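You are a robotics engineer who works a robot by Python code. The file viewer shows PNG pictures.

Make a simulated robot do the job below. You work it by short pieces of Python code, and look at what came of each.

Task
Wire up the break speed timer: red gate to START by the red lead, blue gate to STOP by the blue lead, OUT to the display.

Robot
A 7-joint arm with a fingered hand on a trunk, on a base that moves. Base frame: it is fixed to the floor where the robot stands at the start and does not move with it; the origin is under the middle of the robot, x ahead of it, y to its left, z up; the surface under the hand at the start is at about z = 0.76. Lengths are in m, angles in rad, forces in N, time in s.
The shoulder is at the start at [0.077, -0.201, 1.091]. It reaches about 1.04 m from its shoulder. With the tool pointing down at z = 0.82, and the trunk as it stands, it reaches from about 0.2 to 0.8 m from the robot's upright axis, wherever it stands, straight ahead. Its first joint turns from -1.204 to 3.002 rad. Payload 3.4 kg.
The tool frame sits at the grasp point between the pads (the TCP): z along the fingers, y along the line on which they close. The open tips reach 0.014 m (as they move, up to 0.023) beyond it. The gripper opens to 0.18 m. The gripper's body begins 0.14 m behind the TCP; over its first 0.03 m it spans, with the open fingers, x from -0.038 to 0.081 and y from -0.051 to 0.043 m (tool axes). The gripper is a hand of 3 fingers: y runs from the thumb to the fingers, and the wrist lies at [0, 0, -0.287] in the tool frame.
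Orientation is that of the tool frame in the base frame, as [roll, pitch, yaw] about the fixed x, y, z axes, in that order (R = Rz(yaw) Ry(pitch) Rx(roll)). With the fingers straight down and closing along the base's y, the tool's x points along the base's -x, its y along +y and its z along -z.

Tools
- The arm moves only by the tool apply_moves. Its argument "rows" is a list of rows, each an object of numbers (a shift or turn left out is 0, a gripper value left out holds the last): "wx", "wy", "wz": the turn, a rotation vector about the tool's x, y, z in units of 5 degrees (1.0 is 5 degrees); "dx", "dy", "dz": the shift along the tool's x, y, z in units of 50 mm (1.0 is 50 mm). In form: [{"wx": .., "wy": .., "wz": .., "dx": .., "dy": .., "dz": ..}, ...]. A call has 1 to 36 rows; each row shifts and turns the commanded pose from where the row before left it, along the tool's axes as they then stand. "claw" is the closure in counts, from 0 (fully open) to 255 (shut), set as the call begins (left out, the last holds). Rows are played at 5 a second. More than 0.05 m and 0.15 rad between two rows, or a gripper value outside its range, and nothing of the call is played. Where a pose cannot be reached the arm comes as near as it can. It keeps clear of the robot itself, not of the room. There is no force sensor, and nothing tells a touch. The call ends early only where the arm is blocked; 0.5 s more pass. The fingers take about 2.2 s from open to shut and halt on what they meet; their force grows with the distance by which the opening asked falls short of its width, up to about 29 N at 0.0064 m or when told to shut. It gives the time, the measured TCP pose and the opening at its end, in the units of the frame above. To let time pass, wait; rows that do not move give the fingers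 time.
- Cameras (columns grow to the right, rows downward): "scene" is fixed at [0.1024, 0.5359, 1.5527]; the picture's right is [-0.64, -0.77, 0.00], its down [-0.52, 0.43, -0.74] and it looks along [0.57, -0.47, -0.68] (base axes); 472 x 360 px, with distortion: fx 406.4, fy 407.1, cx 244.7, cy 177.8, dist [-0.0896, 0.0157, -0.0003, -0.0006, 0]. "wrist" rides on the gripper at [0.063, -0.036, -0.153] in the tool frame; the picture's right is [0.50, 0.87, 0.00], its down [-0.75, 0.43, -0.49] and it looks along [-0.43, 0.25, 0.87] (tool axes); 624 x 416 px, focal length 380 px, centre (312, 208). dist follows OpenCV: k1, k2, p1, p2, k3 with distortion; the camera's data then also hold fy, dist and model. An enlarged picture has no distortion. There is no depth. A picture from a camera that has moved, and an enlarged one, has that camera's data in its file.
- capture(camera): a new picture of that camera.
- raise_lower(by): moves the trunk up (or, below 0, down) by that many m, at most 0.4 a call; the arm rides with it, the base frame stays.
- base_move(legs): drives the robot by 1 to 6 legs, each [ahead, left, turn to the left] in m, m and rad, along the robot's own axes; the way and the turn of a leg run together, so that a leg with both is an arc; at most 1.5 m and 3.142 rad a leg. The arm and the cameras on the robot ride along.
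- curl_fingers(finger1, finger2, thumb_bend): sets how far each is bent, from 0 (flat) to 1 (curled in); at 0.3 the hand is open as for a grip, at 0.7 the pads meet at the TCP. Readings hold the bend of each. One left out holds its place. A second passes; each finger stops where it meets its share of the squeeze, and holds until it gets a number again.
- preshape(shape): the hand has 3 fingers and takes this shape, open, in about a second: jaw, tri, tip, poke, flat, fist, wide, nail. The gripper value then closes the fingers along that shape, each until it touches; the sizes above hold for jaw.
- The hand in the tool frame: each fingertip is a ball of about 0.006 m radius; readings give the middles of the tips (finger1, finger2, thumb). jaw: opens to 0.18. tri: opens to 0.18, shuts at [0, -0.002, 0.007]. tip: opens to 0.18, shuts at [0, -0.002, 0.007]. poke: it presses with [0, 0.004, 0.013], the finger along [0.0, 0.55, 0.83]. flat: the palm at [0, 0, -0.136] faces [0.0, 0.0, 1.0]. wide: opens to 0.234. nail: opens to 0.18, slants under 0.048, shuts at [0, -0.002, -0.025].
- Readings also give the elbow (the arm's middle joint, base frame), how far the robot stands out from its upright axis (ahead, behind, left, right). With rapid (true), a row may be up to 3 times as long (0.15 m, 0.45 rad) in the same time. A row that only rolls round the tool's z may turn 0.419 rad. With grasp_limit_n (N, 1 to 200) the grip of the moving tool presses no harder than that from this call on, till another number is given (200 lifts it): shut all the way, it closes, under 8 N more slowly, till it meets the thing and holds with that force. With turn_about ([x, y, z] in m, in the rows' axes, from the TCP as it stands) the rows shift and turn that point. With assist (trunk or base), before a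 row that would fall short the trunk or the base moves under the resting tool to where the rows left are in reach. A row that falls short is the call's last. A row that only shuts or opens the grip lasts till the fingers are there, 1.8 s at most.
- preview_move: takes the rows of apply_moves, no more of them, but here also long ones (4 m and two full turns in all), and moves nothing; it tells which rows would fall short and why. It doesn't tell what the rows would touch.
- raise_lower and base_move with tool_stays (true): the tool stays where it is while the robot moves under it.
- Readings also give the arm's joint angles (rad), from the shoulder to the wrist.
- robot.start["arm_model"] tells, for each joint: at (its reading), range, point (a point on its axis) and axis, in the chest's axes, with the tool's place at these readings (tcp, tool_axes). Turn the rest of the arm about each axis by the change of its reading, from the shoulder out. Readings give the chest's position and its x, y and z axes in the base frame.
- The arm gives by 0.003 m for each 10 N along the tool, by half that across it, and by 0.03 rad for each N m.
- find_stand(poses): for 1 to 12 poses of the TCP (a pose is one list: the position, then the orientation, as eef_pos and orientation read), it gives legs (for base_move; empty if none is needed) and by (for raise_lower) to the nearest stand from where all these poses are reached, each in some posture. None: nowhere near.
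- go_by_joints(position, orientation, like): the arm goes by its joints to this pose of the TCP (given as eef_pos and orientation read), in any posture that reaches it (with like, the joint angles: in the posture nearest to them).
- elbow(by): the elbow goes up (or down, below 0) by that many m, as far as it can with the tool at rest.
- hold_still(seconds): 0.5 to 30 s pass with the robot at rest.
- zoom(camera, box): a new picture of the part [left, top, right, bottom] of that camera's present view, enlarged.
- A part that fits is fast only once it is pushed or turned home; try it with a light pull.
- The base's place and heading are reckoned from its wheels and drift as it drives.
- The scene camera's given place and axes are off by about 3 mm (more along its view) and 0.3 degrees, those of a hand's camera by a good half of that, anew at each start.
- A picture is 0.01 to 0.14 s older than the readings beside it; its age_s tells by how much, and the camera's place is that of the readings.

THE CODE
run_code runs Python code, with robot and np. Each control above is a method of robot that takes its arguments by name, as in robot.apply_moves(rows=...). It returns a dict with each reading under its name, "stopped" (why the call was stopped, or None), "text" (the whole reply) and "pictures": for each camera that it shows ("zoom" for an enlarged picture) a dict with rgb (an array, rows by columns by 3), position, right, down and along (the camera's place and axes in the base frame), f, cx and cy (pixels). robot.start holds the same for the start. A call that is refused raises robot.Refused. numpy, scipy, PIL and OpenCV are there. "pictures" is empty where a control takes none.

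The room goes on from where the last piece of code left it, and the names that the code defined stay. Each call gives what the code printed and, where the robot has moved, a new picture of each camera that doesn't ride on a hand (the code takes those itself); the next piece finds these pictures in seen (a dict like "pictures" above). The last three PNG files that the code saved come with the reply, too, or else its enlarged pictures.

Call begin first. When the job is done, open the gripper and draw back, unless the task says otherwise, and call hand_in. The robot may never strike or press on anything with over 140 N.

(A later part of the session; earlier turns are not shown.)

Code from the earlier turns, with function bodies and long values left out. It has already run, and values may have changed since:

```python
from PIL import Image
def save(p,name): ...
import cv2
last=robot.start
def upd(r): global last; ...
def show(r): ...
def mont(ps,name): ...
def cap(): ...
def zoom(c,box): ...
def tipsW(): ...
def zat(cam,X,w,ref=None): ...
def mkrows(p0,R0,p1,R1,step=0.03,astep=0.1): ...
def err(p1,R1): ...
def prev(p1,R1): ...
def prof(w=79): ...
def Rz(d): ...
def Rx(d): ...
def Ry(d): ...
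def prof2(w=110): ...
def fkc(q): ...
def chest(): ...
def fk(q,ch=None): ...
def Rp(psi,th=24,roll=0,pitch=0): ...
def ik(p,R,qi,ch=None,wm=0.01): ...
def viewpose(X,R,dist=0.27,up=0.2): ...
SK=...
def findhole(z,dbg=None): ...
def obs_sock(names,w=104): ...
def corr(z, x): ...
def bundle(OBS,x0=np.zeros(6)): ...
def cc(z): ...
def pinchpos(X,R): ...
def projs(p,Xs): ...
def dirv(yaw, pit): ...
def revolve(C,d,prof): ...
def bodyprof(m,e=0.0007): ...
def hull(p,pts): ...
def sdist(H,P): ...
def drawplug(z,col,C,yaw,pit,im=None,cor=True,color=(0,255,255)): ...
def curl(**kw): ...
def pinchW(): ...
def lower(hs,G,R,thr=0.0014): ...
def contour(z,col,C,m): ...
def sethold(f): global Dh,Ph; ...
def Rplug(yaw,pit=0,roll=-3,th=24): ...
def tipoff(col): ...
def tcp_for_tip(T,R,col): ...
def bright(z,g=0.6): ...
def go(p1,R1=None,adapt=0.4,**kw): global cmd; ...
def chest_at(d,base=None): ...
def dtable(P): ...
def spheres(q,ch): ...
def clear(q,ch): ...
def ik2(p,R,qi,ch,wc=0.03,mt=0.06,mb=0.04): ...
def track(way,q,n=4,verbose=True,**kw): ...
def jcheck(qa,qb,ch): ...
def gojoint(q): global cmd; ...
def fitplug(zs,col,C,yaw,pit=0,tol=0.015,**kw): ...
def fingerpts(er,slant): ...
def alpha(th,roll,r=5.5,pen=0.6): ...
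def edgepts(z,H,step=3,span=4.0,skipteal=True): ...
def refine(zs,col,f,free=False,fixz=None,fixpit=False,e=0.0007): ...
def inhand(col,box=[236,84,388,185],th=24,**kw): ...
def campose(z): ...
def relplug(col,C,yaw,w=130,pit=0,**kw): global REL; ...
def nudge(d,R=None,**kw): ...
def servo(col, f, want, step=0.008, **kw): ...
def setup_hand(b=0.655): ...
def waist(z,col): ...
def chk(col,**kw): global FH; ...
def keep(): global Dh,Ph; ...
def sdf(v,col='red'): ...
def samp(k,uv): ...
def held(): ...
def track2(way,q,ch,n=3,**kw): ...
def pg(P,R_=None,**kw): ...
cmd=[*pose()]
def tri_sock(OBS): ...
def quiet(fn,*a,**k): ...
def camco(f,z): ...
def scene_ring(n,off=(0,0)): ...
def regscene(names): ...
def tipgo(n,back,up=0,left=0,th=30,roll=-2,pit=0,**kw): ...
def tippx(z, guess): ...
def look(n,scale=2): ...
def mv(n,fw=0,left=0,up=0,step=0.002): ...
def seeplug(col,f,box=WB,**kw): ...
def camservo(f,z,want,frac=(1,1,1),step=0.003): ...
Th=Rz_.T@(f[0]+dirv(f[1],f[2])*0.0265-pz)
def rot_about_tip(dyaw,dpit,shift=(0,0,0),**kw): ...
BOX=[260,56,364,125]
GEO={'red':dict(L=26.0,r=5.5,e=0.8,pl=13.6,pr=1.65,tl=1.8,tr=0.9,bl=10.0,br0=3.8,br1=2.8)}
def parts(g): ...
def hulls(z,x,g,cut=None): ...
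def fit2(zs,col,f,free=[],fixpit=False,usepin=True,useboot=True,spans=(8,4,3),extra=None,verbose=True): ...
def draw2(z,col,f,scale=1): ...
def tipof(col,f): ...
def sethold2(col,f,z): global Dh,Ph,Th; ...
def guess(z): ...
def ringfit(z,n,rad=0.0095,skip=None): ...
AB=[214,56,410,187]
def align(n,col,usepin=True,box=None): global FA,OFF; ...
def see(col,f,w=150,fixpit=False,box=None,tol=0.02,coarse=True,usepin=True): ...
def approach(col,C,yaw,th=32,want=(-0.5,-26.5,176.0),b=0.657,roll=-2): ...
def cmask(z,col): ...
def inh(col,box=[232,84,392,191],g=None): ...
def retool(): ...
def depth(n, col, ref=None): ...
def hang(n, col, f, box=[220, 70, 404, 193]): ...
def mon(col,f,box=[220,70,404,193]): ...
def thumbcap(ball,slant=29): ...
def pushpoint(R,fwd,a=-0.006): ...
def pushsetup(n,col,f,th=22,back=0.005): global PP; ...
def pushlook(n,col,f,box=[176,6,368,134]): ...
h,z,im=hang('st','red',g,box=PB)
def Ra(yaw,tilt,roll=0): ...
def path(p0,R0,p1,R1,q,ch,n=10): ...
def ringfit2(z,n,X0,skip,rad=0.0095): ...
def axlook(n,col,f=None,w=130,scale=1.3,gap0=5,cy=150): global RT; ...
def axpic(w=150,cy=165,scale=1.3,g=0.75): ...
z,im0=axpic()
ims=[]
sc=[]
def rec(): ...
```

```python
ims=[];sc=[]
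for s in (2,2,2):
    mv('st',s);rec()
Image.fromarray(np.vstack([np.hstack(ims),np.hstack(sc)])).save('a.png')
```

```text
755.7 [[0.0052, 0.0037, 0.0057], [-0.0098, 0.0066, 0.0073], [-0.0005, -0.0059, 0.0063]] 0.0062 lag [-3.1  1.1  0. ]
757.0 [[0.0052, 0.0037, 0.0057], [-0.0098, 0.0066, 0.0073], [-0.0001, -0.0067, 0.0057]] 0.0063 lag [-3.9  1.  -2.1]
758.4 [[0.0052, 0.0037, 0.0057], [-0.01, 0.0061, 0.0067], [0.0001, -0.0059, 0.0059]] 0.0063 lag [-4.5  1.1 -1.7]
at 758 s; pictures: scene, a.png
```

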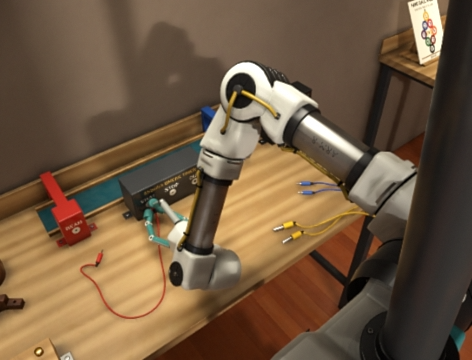

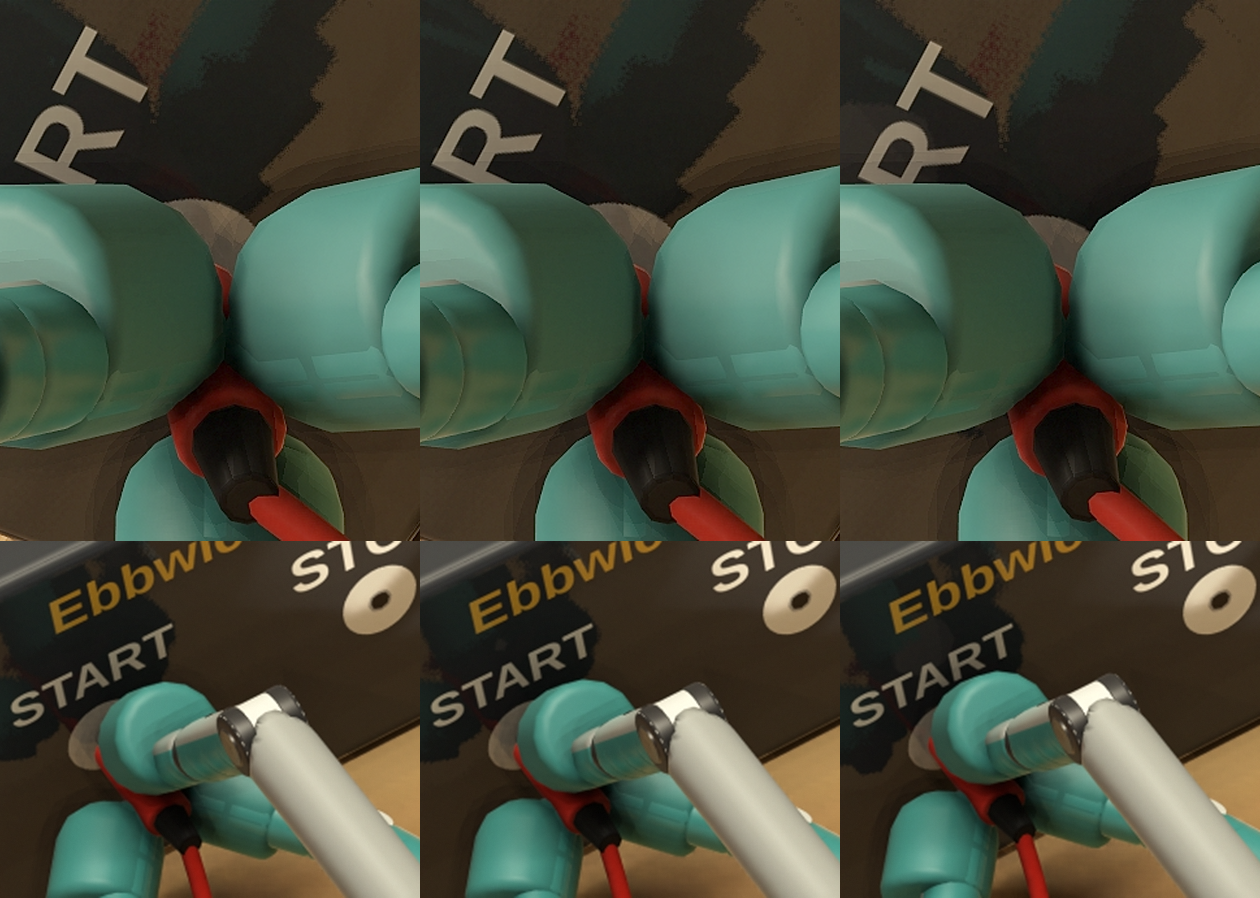

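```python
ims=ims[-1:];sc=sc[-1:]
for s in (1.5,1.5):
    mv('st',s);rec()
Image.fromarray(np.vstack([np.hstack(ims),np.hstack(sc)])).save('a.png')
```

```text
759.8 [[0.0052, 0.0037, 0.0057], [-0.01, 0.0061, 0.0067], [0.0001, -0.0059, 0.0059]] 0.0065 lag [-3.9  1.   0.2]
761.1 [[0.0055, 0.0042, 0.0064], [-0.009, 0.0066, 0.0076], [0.0001, -0.0059, 0.0059]] 0.0065 lag [-5.1  1.1  0.3]
at 761 s; pictures: scene, a.png
```

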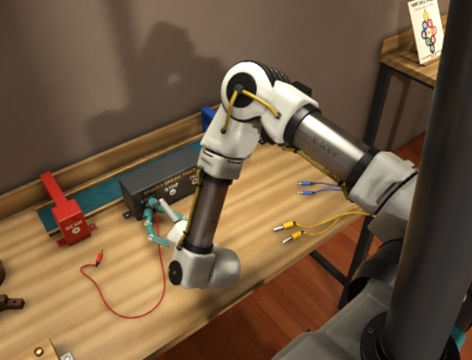

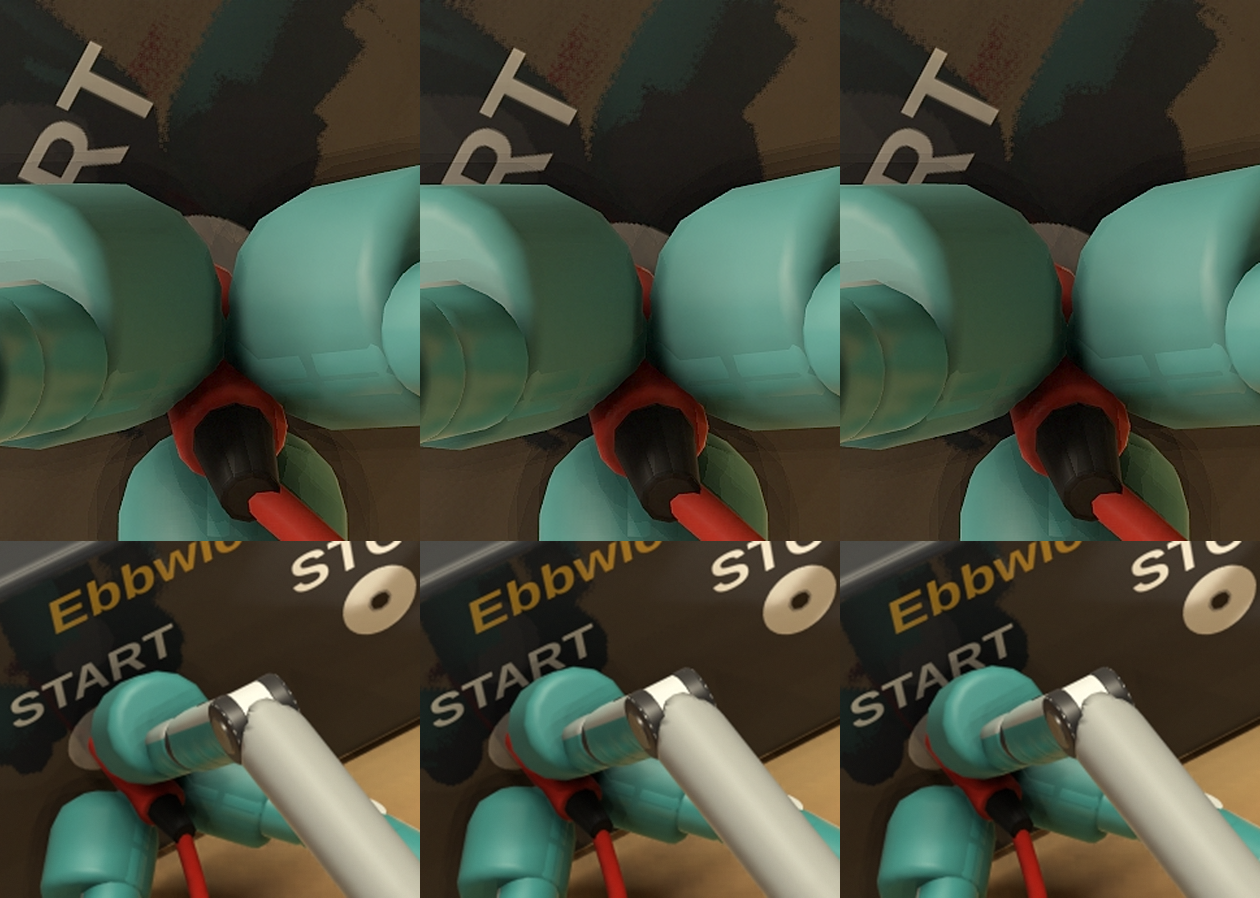

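```python
ims=[];sc=[]
mv('st',2);rec()
mv('st',-7.5,step=0.003);rec()
mv('st',-2.5);rec()
Image.fromarray(np.vstack([np.hstack(ims),np.hstack(sc)])).save('a.png')
```

```text
!!! LARGE ERROR [-0.0069  0.0013  0.    ] [-0.285   0.4851 -0.2421]
762.5 [[0.0061, 0.0046, 0.0064], [-0.009, 0.0066, 0.0076], [0.0, -0.0058, 0.0063]] 0.007 lag [-6.   1.7  0.3]
764.2 [[0.005, 0.0045, 0.0066], [-0.0101, 0.0062, 0.0077], [-0.0004, -0.007, 0.0065]] 0.0066 lag [-0.4  0.2 -1.4]
765.8 [[0.0066, 0.0045, 0.0073], [-0.0101, 0.0062, 0.0077], [0.0006, -0.0071, 0.0068]] 0.0055 lag [ 1.  -0.4  0.7]
at 766 s; pictures: scene, a.png
```

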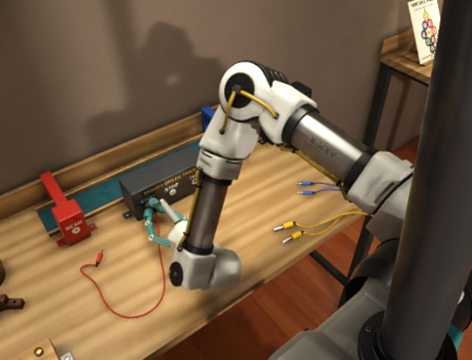

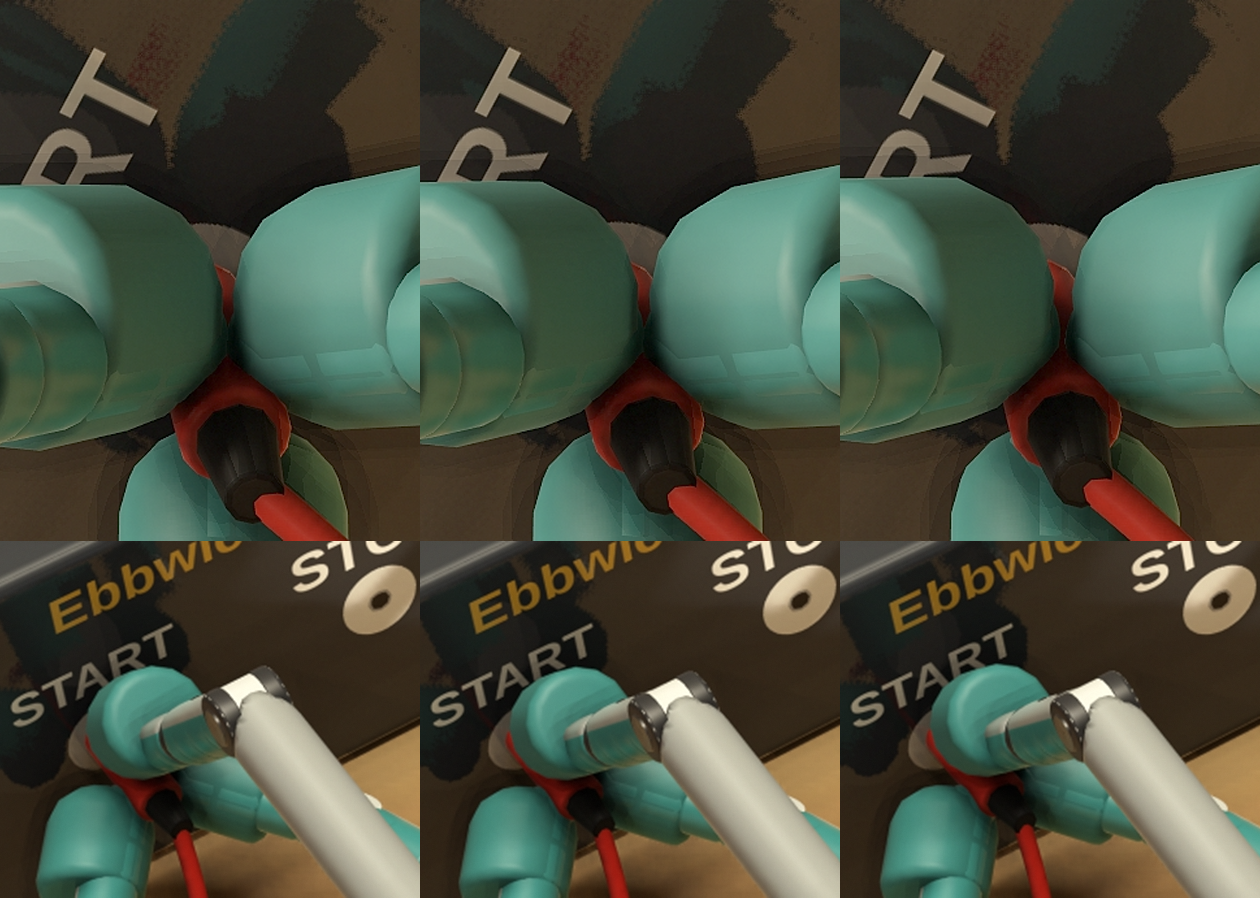

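```python
mv('st',8,step=0.003);print(np.round(err(*cmd)[0]*1000,1))
mv('st',-6,step=0.003);print(np.round(err(*cmd)[0]*1000,1))
upd(robot.apply_moves(rows=[{}]*4,claw=205));upd(robot.hold_still(seconds=0.5))
mv('st',-15,0,4,step=0.005)
g,z,im0=axlook('st','red',gap0=0.5)
mont([im0,zat('scene',[0.80,0.25,0.805],40)],'a.png')
```

```text
[-5.   1.4 -0.8]
[-0.1  0.8  0.4]
773.7 plug-tips [17.3  1.8 -4.7] dyaw -1.2 pit -0.1 gap -1.7 ring-tips [28.6  1.1 -4.4] lag [ 1.7 -1.1 -0.1] w 0.0359
at 774 s; pictures: scene, a.png
```

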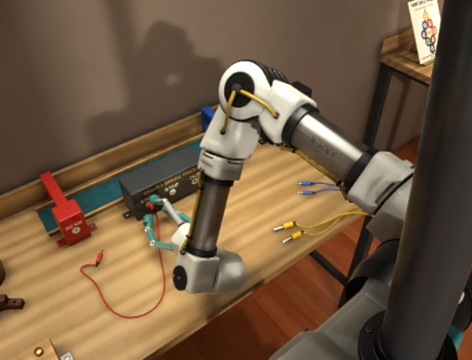

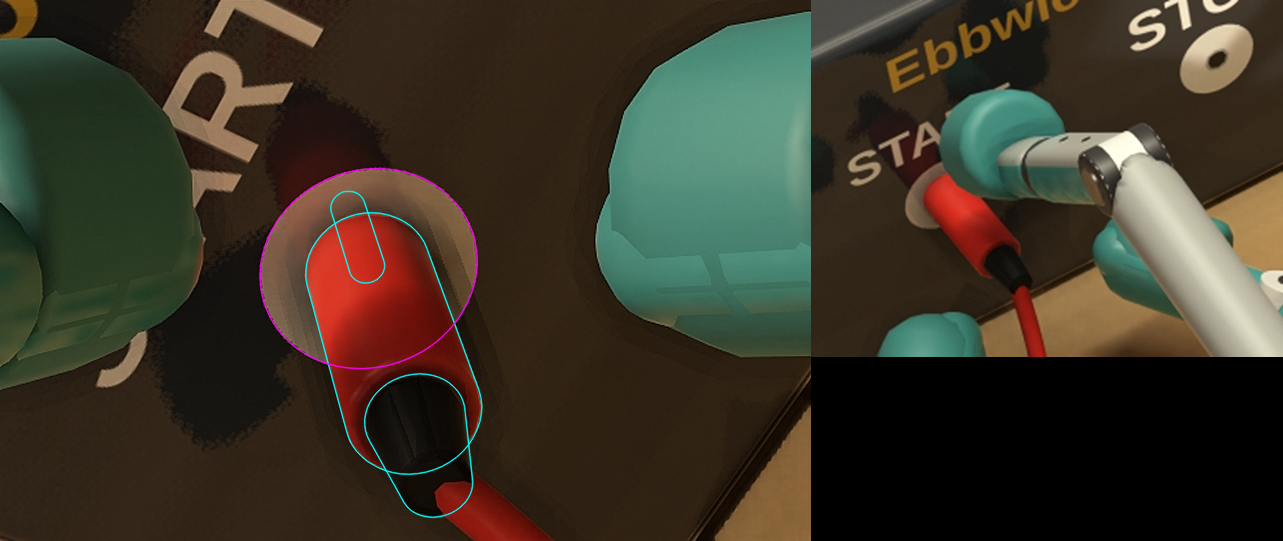

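```python
mv('st',-12,0,12,step=0.005)
go(cmd[0]+[-0.02,0,0.05],Ra(-1.5,16,0),step=0.012,quiet=True)
go([0.72,0.27,0.92],Ra(-1.5,20,0),step=0.02,quiet=True)
R=Rp(-20,32,-2);print(prev([0.74,0.36,0.89],R))
go([0.74,0.36,0.89],R,step=0.025);show(last)
setup_hand(0.63)
save(cap(),'a.png');save(zat('scene',[0.72,0.40,0.78],200),'b.png')
```

```text
every row is in reach
fingertips at the last pose, as now bent (base frame): [[0.746, 0.336, 0.891], [0.724, 0.365, 0.871], [0.76, 0.375, 0.889]]
at [0.7412 0.3588 0.8899] err mm [ 1.2 -1.2 -0.1] deg [ 0.04  0.06 -0.1 ] w 0.0359
{'time_s': 781.2, 'eef_pos': [0.7412, 0.3588, 0.8899], 'orientation': [-2.872, -0.495, -0.933], 'width': 0.0359, 'bend': [0.62, 0.62, 0.62], 'fingertips': [[0.0209, 0.012, 0.0069], [-0.0213, 0.0121, 0.0069], [0.0007, -0.0245, 0.0068]], 'joint angles': [2.276, -0.002, -2.197, 1.546, -1.515, 1.152, 0.747]}
bend [0.64, 0.74, 0.63] tips [[0.0184, 0.0096, 0.0063], [-0.0074, 0.0037, -0.0245], [-0.0001, -0.0214, 0.0057]] gap 0.0241
at 792 s; pictures: scene, a.png, b.png
```

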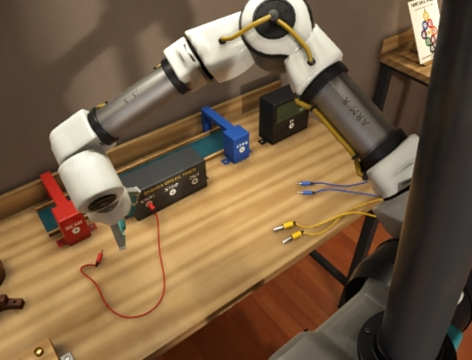

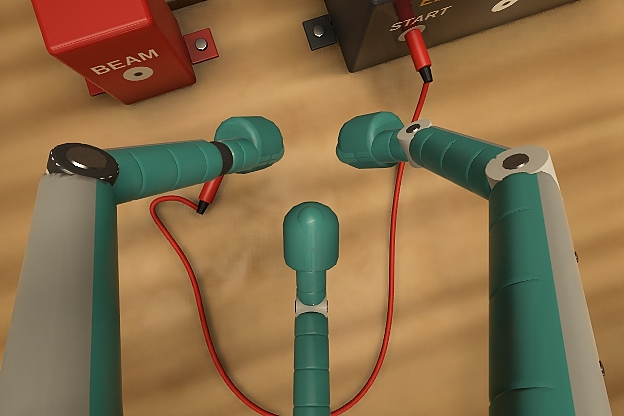

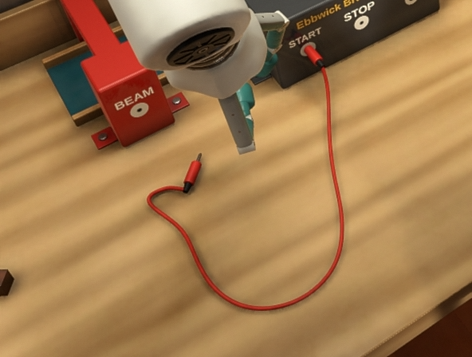

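```python
print(prev(pinchpos([0.7715,0.420,0.769],Rp(-45,32,-2)),Rp(-45,32,-2)))
f,z=approach('red',(0.7715,0.420,0.769),-45)
show(last)
mont([draw2(z,'red',f,1.3),zat('scene',f[0],70)],'a.png')
```

```text
every row is in reach
fingertips at the last pose, as now bent (base frame): [[0.76, 0.407, 0.773], [0.75, 0.442, 0.788], [0.786, 0.432, 0.771]]
794.7 cam [ -6.  -20.2 223.2] yaw -43.3 pit 0.0 at [0.7748 0.424  0.7676] gap 26.4
796.5 cam [  0.  -20.9 201.3] yaw -43.1 pit 0.0 at [0.7742 0.4228 0.7665] gap 18.2
796.8 cam [  0.  -20.7 200.7] yaw -43.4 pit 0.0 at [0.7741 0.423  0.7671] gap 18.2
797.9 cam [ -1.5 -26.3 188.3] yaw -43.3 pit 0.0 at [0.7753 0.423  0.7688] gap 18.2
798.6 cam [ -1.5 -25.6 181.5] yaw -43.1 pit 0.0 at [0.7744 0.4227 0.7679] gap 18.2
799.4 cam [ -0.1 -26.7 176.4] yaw -42.9 pit 0.0 at [0.775  0.4237 0.7685] gap 18.2
{'time_s': 799.4, 'eef_pos': [0.7655, 0.4349, 0.7706], 'orientation': [-2.871, -0.498, -1.335], 'width': 0.0163, 'bend': [0.65, 0.74, 0.65], 'fingertips': [[0.015, 0.0084, 0.0072], [-0.0074, 0.0037, -0.0245], [-0.0004, -0.0176, 0.0069]], 'joint angles': [1.813, -0.284, -2.056, 0.927, -1.695, 1.461, 0.925]}
at 799 s; pictures: scene, a.png
```

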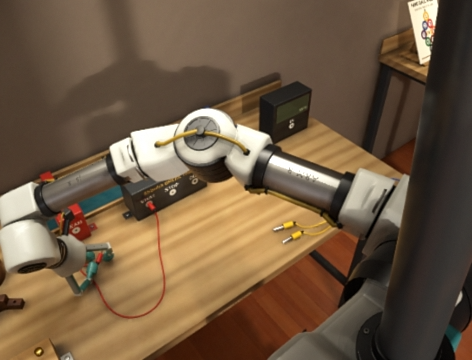

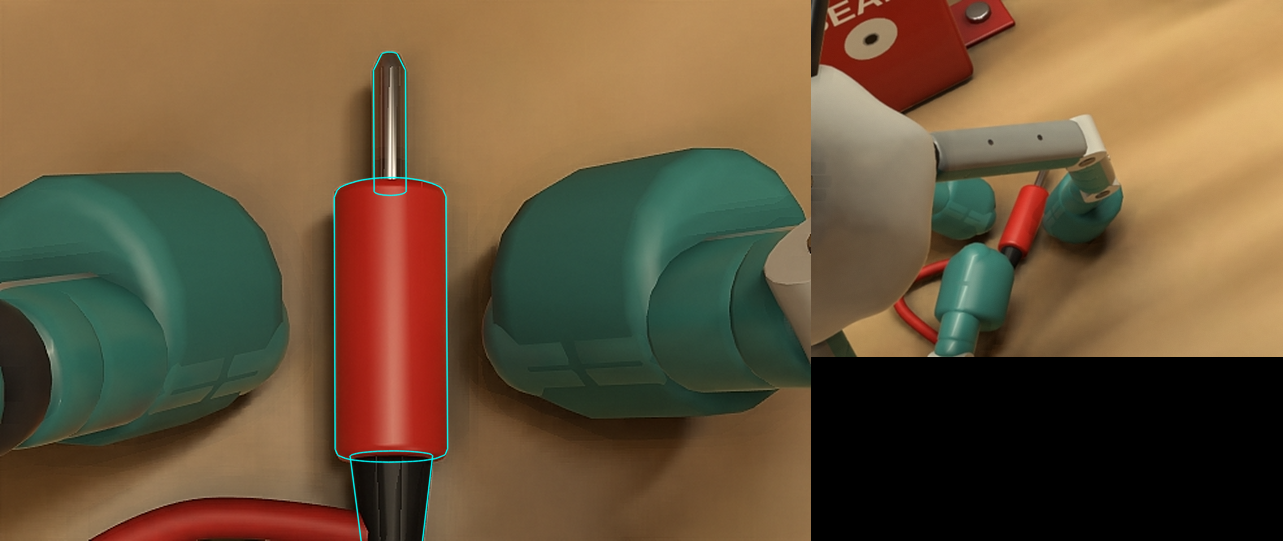

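```python
def limit(n): upd(robot.apply_moves(rows=[{}],grasp_limit_n=n))
def pinch_up(col,f,z):
    sethold2(col,f,z);limit(6);print(last['fingertips'])
    quiet(curl,finger1=0.67,thumb_bend=0.67);nudge([0,0,-0.0005]);quiet(curl,finger1=0.685,thumb_bend=0.685);nudge([0,0,-0.0015]);upd(robot.hold_still(seconds=0.5))
    ims=[];b,z=inh(col,g=f);ims.append(draw2(z,col,b))
    for h in (0.005,0.010):
        nudge([0,0,h],step=0.0025);upd(robot.hold_still(seconds=0.5));b,z=inh(col);ims.append(draw2(z,col,b))
    mont([i[:,110:510] for i in ims],'a.png');return b,z
b,z=pinch_up('red',f,z)
```

```text
[[0.015, 0.0084, 0.0072], [-0.0074, 0.0037, -0.0245], [-0.0004, -0.0176, 0.0069]]
804.7 body: cam [ -0.7 -26.5 176.8] yaw -41.6 pit 1.8 | with pin: cam [ -1.1 -26.5 176.9] yaw -39.6 pit -0.4 gap 7.8 waist (0, 373, 149, 415)
806.4 body: cam [ -1.1 -27.2 176.6] yaw -39.7 pit -2.8 | with pin: cam [ -1.1 -27.2 176.4] yaw -39.8 pit -2.7 gap 6.9 waist (0, 366, 143, 415)
808.3 body: cam [ -1.1 -27.2 176.5] yaw -39.6 pit -4.0 | with pin: cam [ -1.1 -27.2 176.3] yaw -39.4 pit -2.4 gap 6.9 waist (0, 367, 143, 415)
at 808 s; pictures: scene, a.png
```

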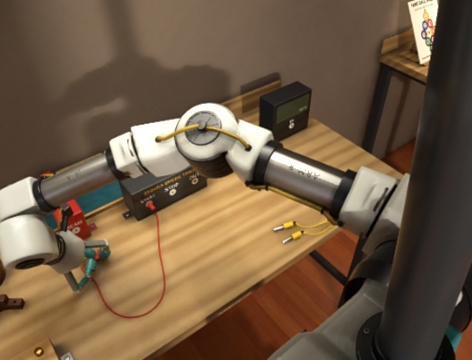

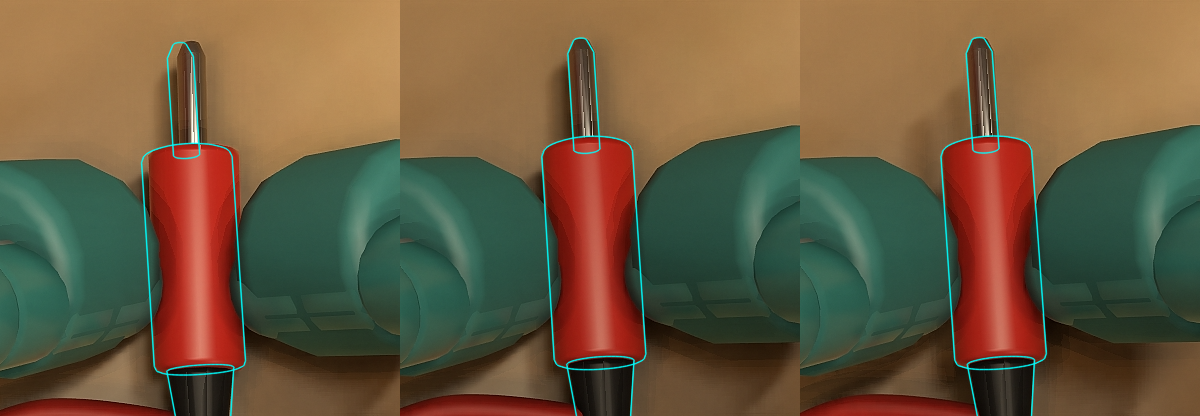

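```python
ims=[]
nudge([0,0,0.012],step=0.004);b,z=inh('red');ims.append(draw2(z,'red',b))
T=cmd[0]+cmd[1]@Th;print('tip',T)
R=Rplug(-20,0,-2,32);go(np.array([0.805,0.425,0.80])-R@Th,R,step=0.005,astep=0.04,quiet=True);upd(robot.hold_still(seconds=0.5));b,z=inh('red');ims.append(draw2(z,'red',b))
tipgo('rg',0.03,th=32,step=0.005,astep=0.04);upd(robot.hold_still(seconds=0.5));b,z=inh('red');ims.append(draw2(z,'red',b))
mont([i[:,110:510] for i in ims],'a.png'); save(cap(),'b.png')
```

```text
809.4 body: cam [ -1.1 -27.2 176.4] yaw -39.4 pit -2.4 | with pin: cam [ -1.1 -27.2 176.2] yaw -39.3 pit -1.9 gap 6.9 waist (0, 367, 143, 415)
tip [0.7948 0.4084 0.792 ]
812.2 body: cam [ -1.1 -27.5 177.6] yaw -20.0 pit 3.5 | with pin: cam [ -1.1 -27.4 177.3] yaw -20.0 pit 2.5 gap 6.9 waist (63, 278, 143, 373)
at [0.7855 0.4374 0.8101] err mm [ 0.3 -0.9 -0.2] deg [-0.2  -0.23 -0.11] w 0.0052
815.0 body: cam [ -1.1 -27.4 177.3] yaw 0.3 pit 1.6 | with pin: cam [ -1.1 -27.4 177.1] yaw 0.3 pit 0.1 gap 6.9 waist (63, 270, 142, 358)
at 815 s; pictures: scene, a.png, b.png
```

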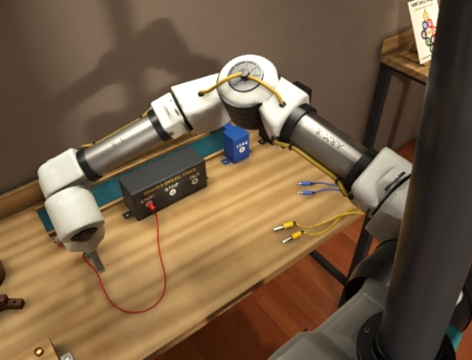

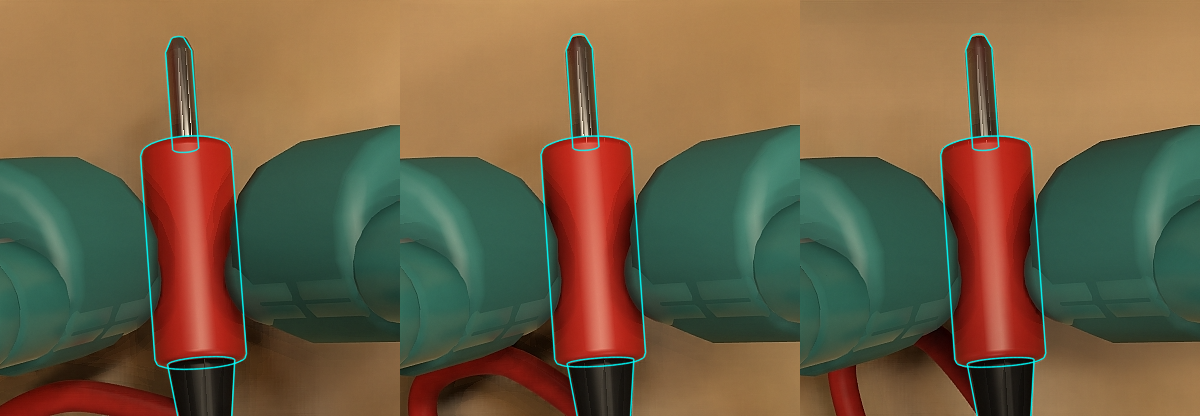

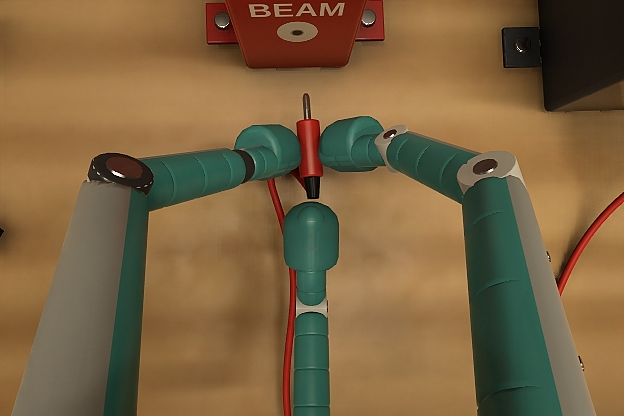

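```python
tipgo('rg',0.008,th=32,step=0.004,astep=0.04);upd(robot.hold_still(seconds=0.5))
im=align('rg','red');z,im2=look('rg');mont([im,im2],'a.png');print(AB,BOX)
```

```text
at [0.8053 0.4376 0.81  ] err mm [-1.9 -0.8 -0. ] deg [-0.2  -0.21 -0.01] w 0.0052
817.0 tip-ring fwd,left,up [-8.2 -1.4 -2. ] dyaw 0.1 pit -0.0 cam [ -1.1 -27.4 177. ] ring [0.8553 0.4376 0.8091] 0.78 gap 6.9
817.0 ring (array([250.6, 108.9]), array([ 94. , 244.9])) gap 0.0052
[214, 56, 410, 187] [260, 56, 364, 125]
at 817 s; pictures: scene, a.png
```

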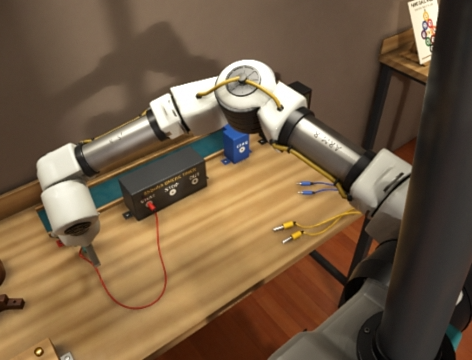

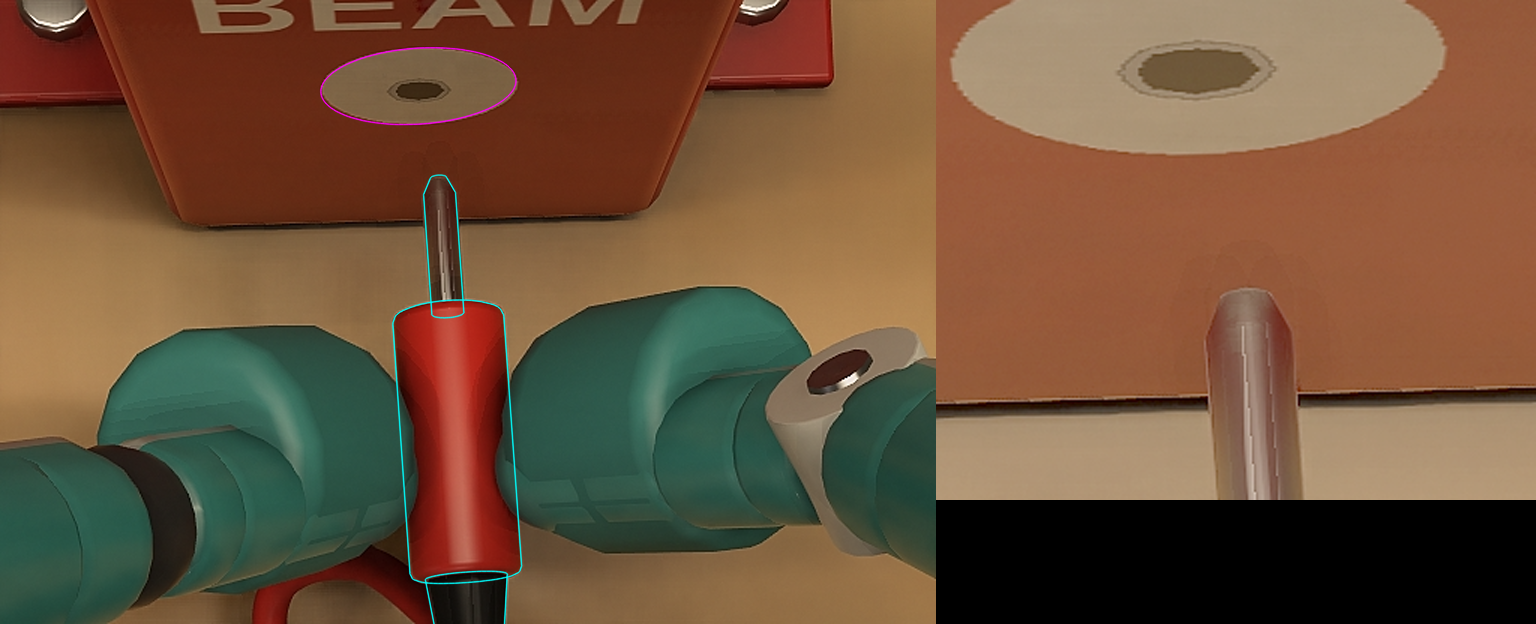

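```python
mv('rg',5,1.4,1.6)
im=align('rg','red');z,im2=look('rg');mont([im,im2],'a.png')
X,circ,rs=ringfit2(FA[1],'rg',SK['rg'],hulls(cc(FA[1]),np.r_[FA[0][0],FA[0][1]/1000,FA[0][2]/1000],GEO['red'])[1]);print(X,rs)
h=findhole(z);print(h, 19*z['f']/max(h[0][1]))
```

```text
818.5 tip-ring fwd,left,up [-3.7 -0.   3. ] dyaw 0.1 pit -1.0 cam [ -1.1 -27.4 177.1] ring [0.8552 0.4368 0.806 ] 0.61 gap 6.9
818.5 ring None gap 0.0049
[0.8553 0.4368 0.8057] 0.5016102594366032
Traceback (most recent call last):
  File "code159", line 4, in <module>
    h=findhole(z);print(h, 19*z['f']/max(h[0][1]))
                                         ~^^^
TypeError: 'NoneType' object is not subscriptable
at 818 s; pictures: scene, a.png
```

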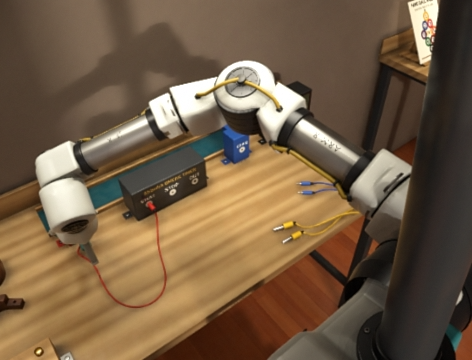

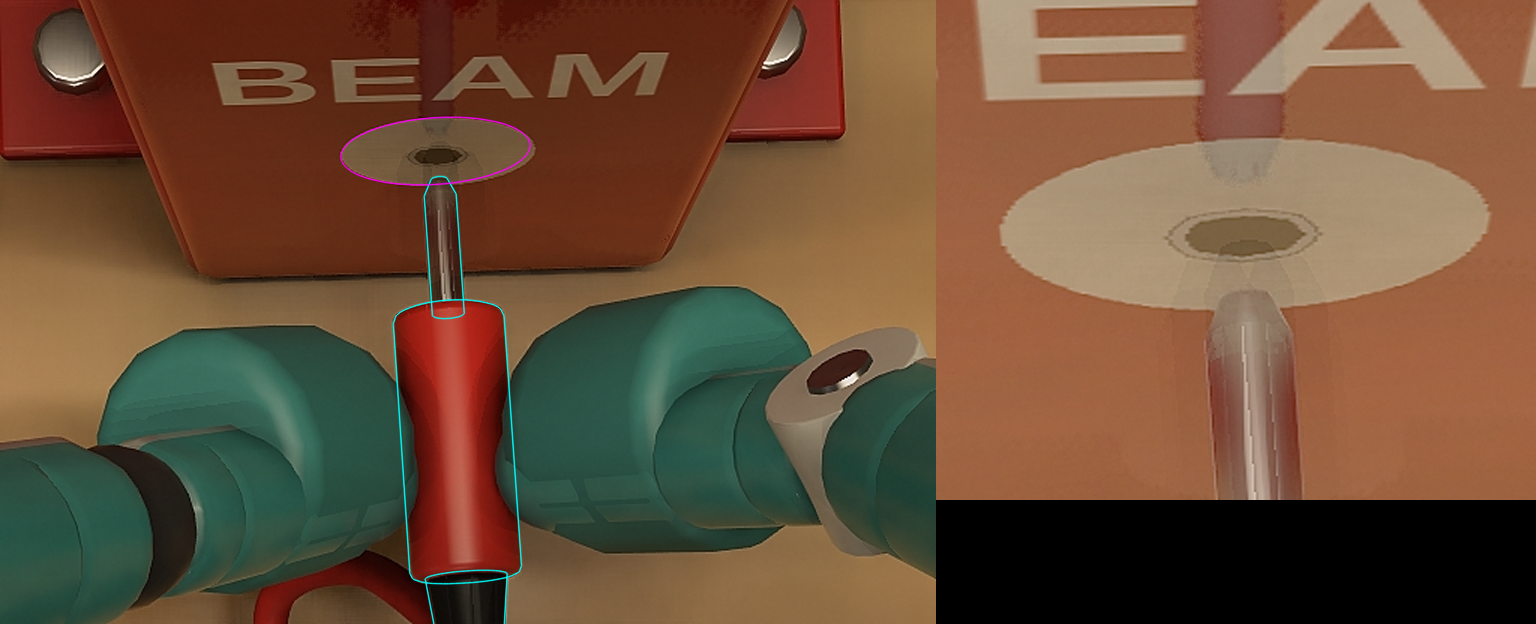

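```python
ims=[]
for s in ((1.5,0,0.6),(2,0,0),(1.5,0,0)):
    mv('rg',*s);z,im2=look('rg',1.6);ims.append(im2);b,zz=inh('red')
mont(ims,'a.png')
```

```text
819.5 ring None gap 0.0049
819.5 body: cam [ -1.1 -27.5 177.8] yaw 0.2 pit 2.0 | with pin: cam [ -1.1 -27.4 177.2] yaw 0.1 pit 1.0 gap 6.9 waist (63, 269, 142, 368)
820.6 ring None gap 0.0049
820.6 body: cam [ -1.1 -27.8 178.9] yaw 0.5 pit 3.8 | with pin: cam [ -1.1 -27.4 177.1] yaw 0.2 pit 0.9 gap 6.9 waist (62, 277, 132, 370)
821.5 ring None gap 0.0049
821.5 body: cam [ -1.1 -27.6 179. ] yaw -0.0 pit 4.3 | with pin: cam [ -1.1 -27.3 177.9] yaw 0.1 pit 7.2 gap 6.9 waist (62, 278, 139, 373)
at 822 s; pictures: scene, a.png
```

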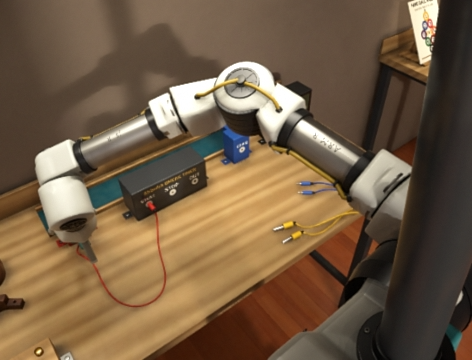

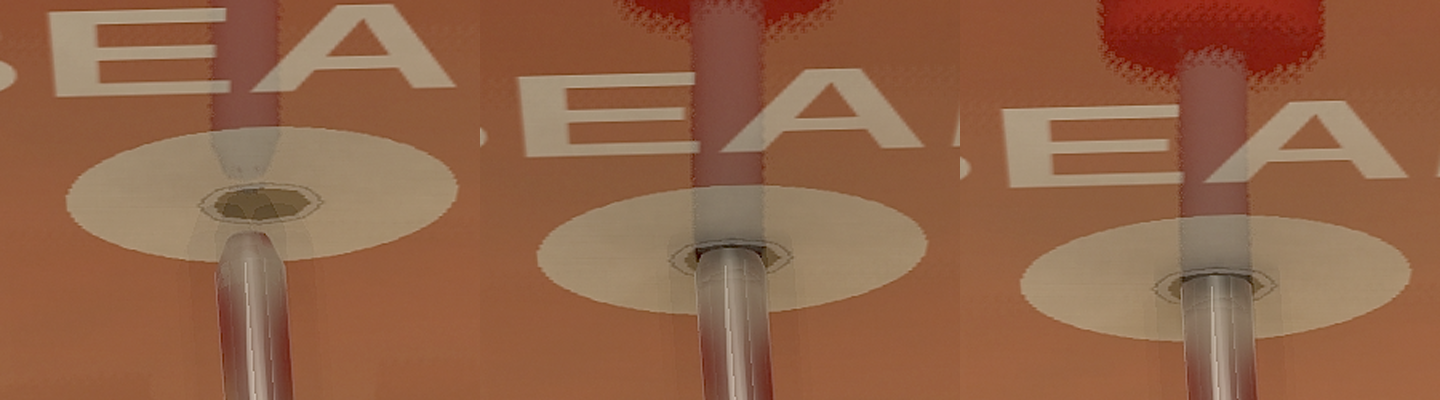

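```python
def pinpic(box=[242,70,382,193],scale=1.0):
    z=zoom('wrist',[222,70,407,193]);return z,bright(z,0.75)[:,150:474]
ims=[];z,im=pinpic();ims.append(im)
for s in (1,1,1):
    mv('rg',s);z,im=pinpic();ims.append(im)
    g=fit2([z],'red',guess(z),useboot=False,usepin=False,spans=(8,4,3),verbose=False);print(np.round(camco(g,z),1),round(g[1],1),round(g[2],1),last['fingertips'],np.round(err(*cmd)[0]*1000,1))
    if camco(g,z)[2]>181: break
mont([cv2.resize(i,None,fx=1.25,fy=1.25) for i in ims],'a.png')
```

```text
[ -1.  -27.1 178.8] -1.1 4.0 [[0.0111, 0.0039, 0.0081], [-0.0074, 0.0037, -0.0245], [-0.0002, -0.0118, 0.0079]] [0.2 0.1 0.9]
[ -0.9 -26.4 179.1] -1.1 4.8 [[0.0108, 0.0047, 0.0081], [-0.0074, 0.0037, -0.0245], [-0.0002, -0.0118, 0.0079]] [0.9 0.6 0.6]
[ -0.8 -26.8 179.5] -2.2 6.0 [[0.0108, 0.0047, 0.0081], [-0.0074, 0.0037, -0.0245], [-0.0002, -0.0118, 0.0079]] [-1.3  1.  -0.4]
at 825 s; pictures: scene, a.png
```

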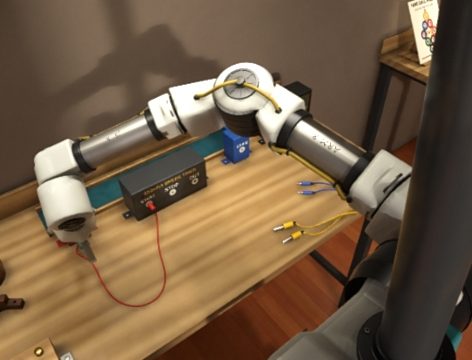

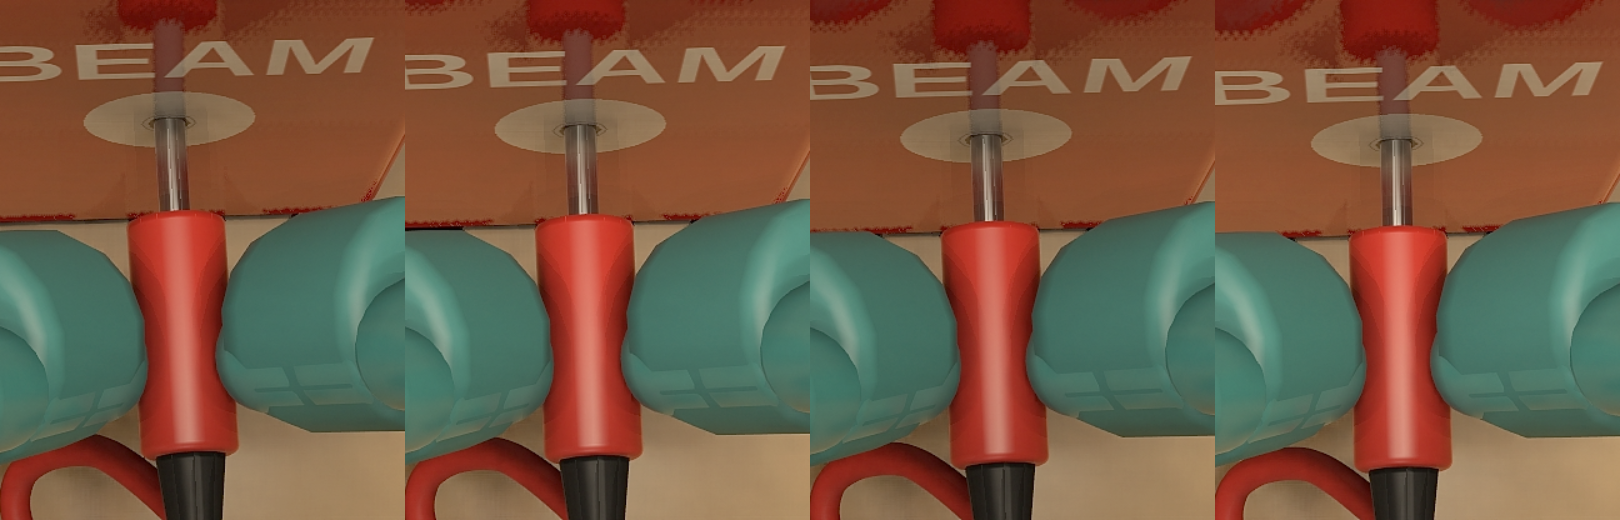

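```python
mv('rg',-0.8)
quiet(curl,finger1=0.672,thumb_bend=0.672);z,im0=pinpic()
quiet(curl,finger1=0.657,thumb_bend=0.657);upd(robot.hold_still(seconds=1.0));z,im1=pinpic()
h,z,im=hang('rg','red',g)
mont([im0,im1,im],'a.png')
```

```text
828.1 cam [ -0.7 -25.3 184.5] dyaw -1.6 pit fit 12.5 pit by ring 3.1 in by 1.3 gap 18.4 err [-0.1  1.  -0.5]
at 828 s; pictures: scene, a.png
```

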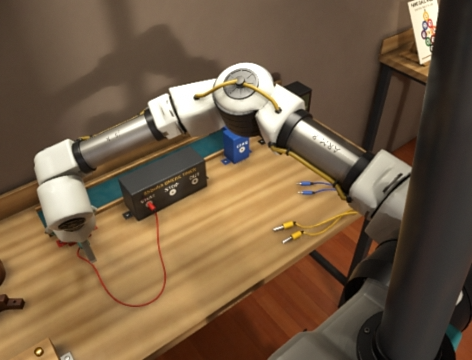

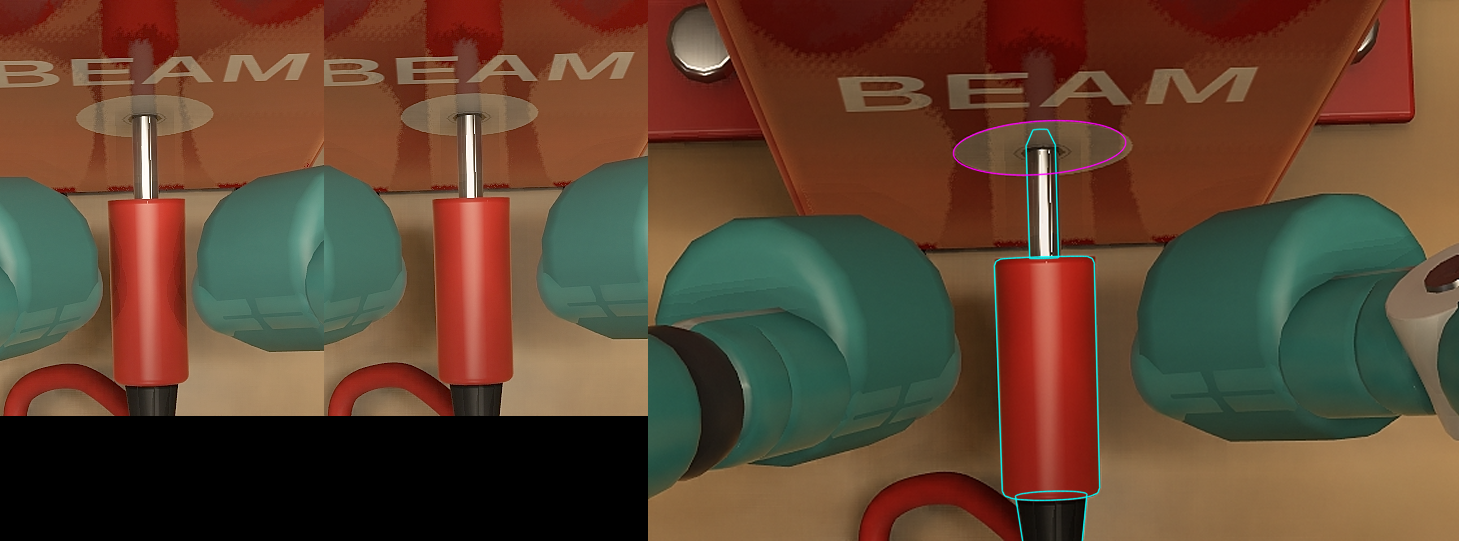

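```python
h=(h[0],h[1],12.5)
camservo(h,z,[-0.5,-27,177.5]);upd(robot.hold_still(seconds=0.5))
h,z,im0=mon('red',h)
camservo(h,z,[-0.5,-27,173.2]);upd(robot.hold_still(seconds=0.5))
h,z,im1=mon('red',h)
mont([im0,im1,zat('scene',h[0],70)],'a.png')
```

```text
move [-1.4  0.1 -7.1]
829.8 cam [ -1.3 -26.8 176.4] yaw -1.8 pit 13.9 at [0.8323 0.4386 0.8028] gap 18.4 err [-0.3 -0.2  0.2] waist (0, 74, 0, 373)
  move [-0.1  0.7 -3.2]
831.1 cam [ -0.8 -27.4 173.6] yaw -1.9 pit 13.5 at [0.8318 0.4376 0.802 ] gap 18.4 err [-0.8 -0.4  0.1] waist (0, 63, 0, 368)
at 831 s; pictures: scene, a.png
```

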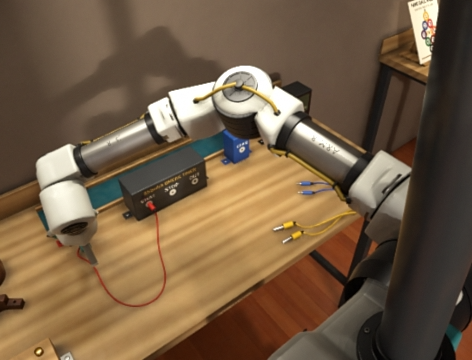

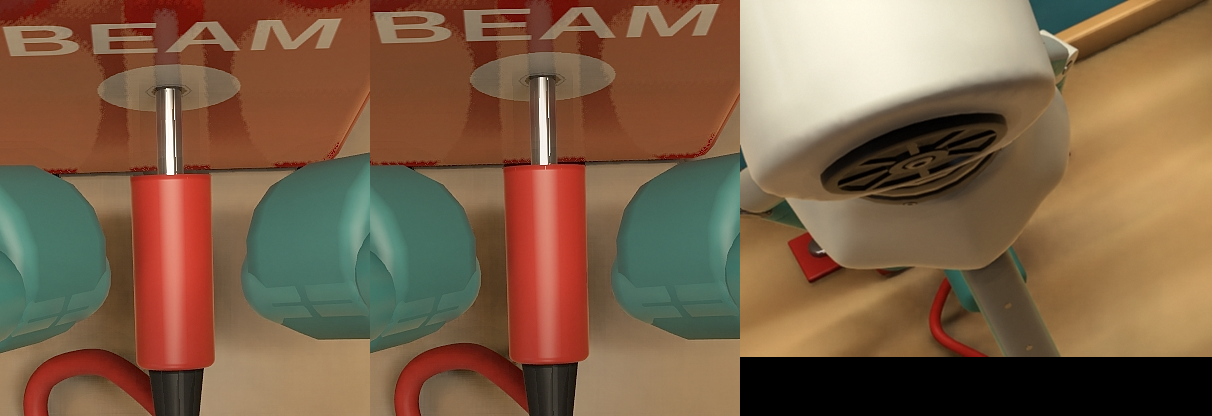

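```python
sethold2('red',h,z)
quiet(curl,finger1=0.672,thumb_bend=0.672);quiet(curl,finger1=0.683,thumb_bend=0.683);upd(robot.hold_still(seconds=0.5))
h,z,im0=mon('red',h)
sethold2('red',h,z)
rot_about_tip(0.9,-7,shift=dirv(0,0)*0.0005);upd(robot.hold_still(seconds=0.5))
h,z,im1=mon('red',guess(z))
mont([im0,im1],'a.png')
```

```text
833.5 cam [ -0.3 -26.9 173.7] yaw -1.0 pit 12.6 at [0.8315 0.437  0.8019] gap 8.2 err [-0.6 -0.4  0.2] waist (0, 53, 0, 370)
835.8 cam [ -0.  -26.4 173.9] yaw -0.8 pit 6.2 at [0.8292 0.4382 0.8044] gap 8.2 err [0.2 1.6 0.1] waist (65, 264, 175, 371)
at 836 s; pictures: scene, a.png
```

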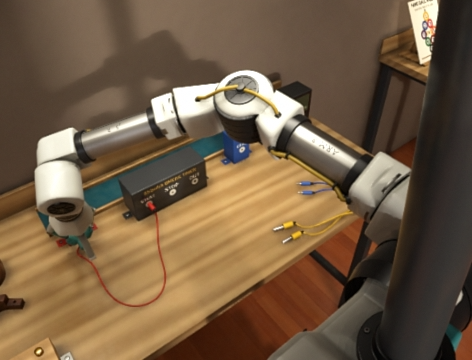

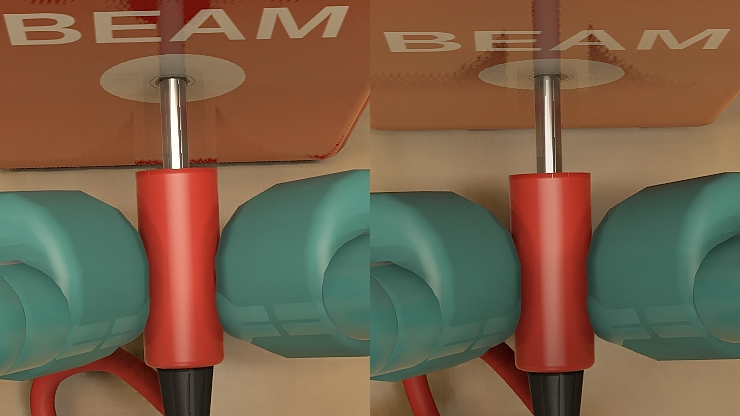

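```python
mv('rg',1.5);h,z,im0=mon('red',h)
sethold2('red',h,z)
rot_about_tip(0.5,-5.5,shift=dirv(0,0)*0.001);upd(robot.hold_still(seconds=0.5))
h,z,im1=mon('red',guess(z))
mv('rg',1.5);h,z,im2=mon('red',h)
mont([im0,im1,im2],'a.png')
```

```text
836.9 cam [ -0.  -26.2 173.7] yaw -0.3 pit 7.7 at [0.8304 0.4372 0.8052] gap 8.2 err [-0.8 -0.3 -0.6] waist (65, 299, 176, 373)
838.7 cam [  0.1 -25.7 173.6] yaw 0.7 pit 2.9 at [0.831  0.4364 0.8089] gap 7.0 err [-0.7  0.3  1.2] waist (0, 49, 0, 376)
839.6 cam [  0.3 -25.1 174. ] yaw 0.7 pit 0.1 at [0.8318 0.4371 0.8083] gap 7.0 err [-1.9  1.6  1.3] waist (0, 63, 0, 380)
at 840 s; pictures: scene, a.png
```

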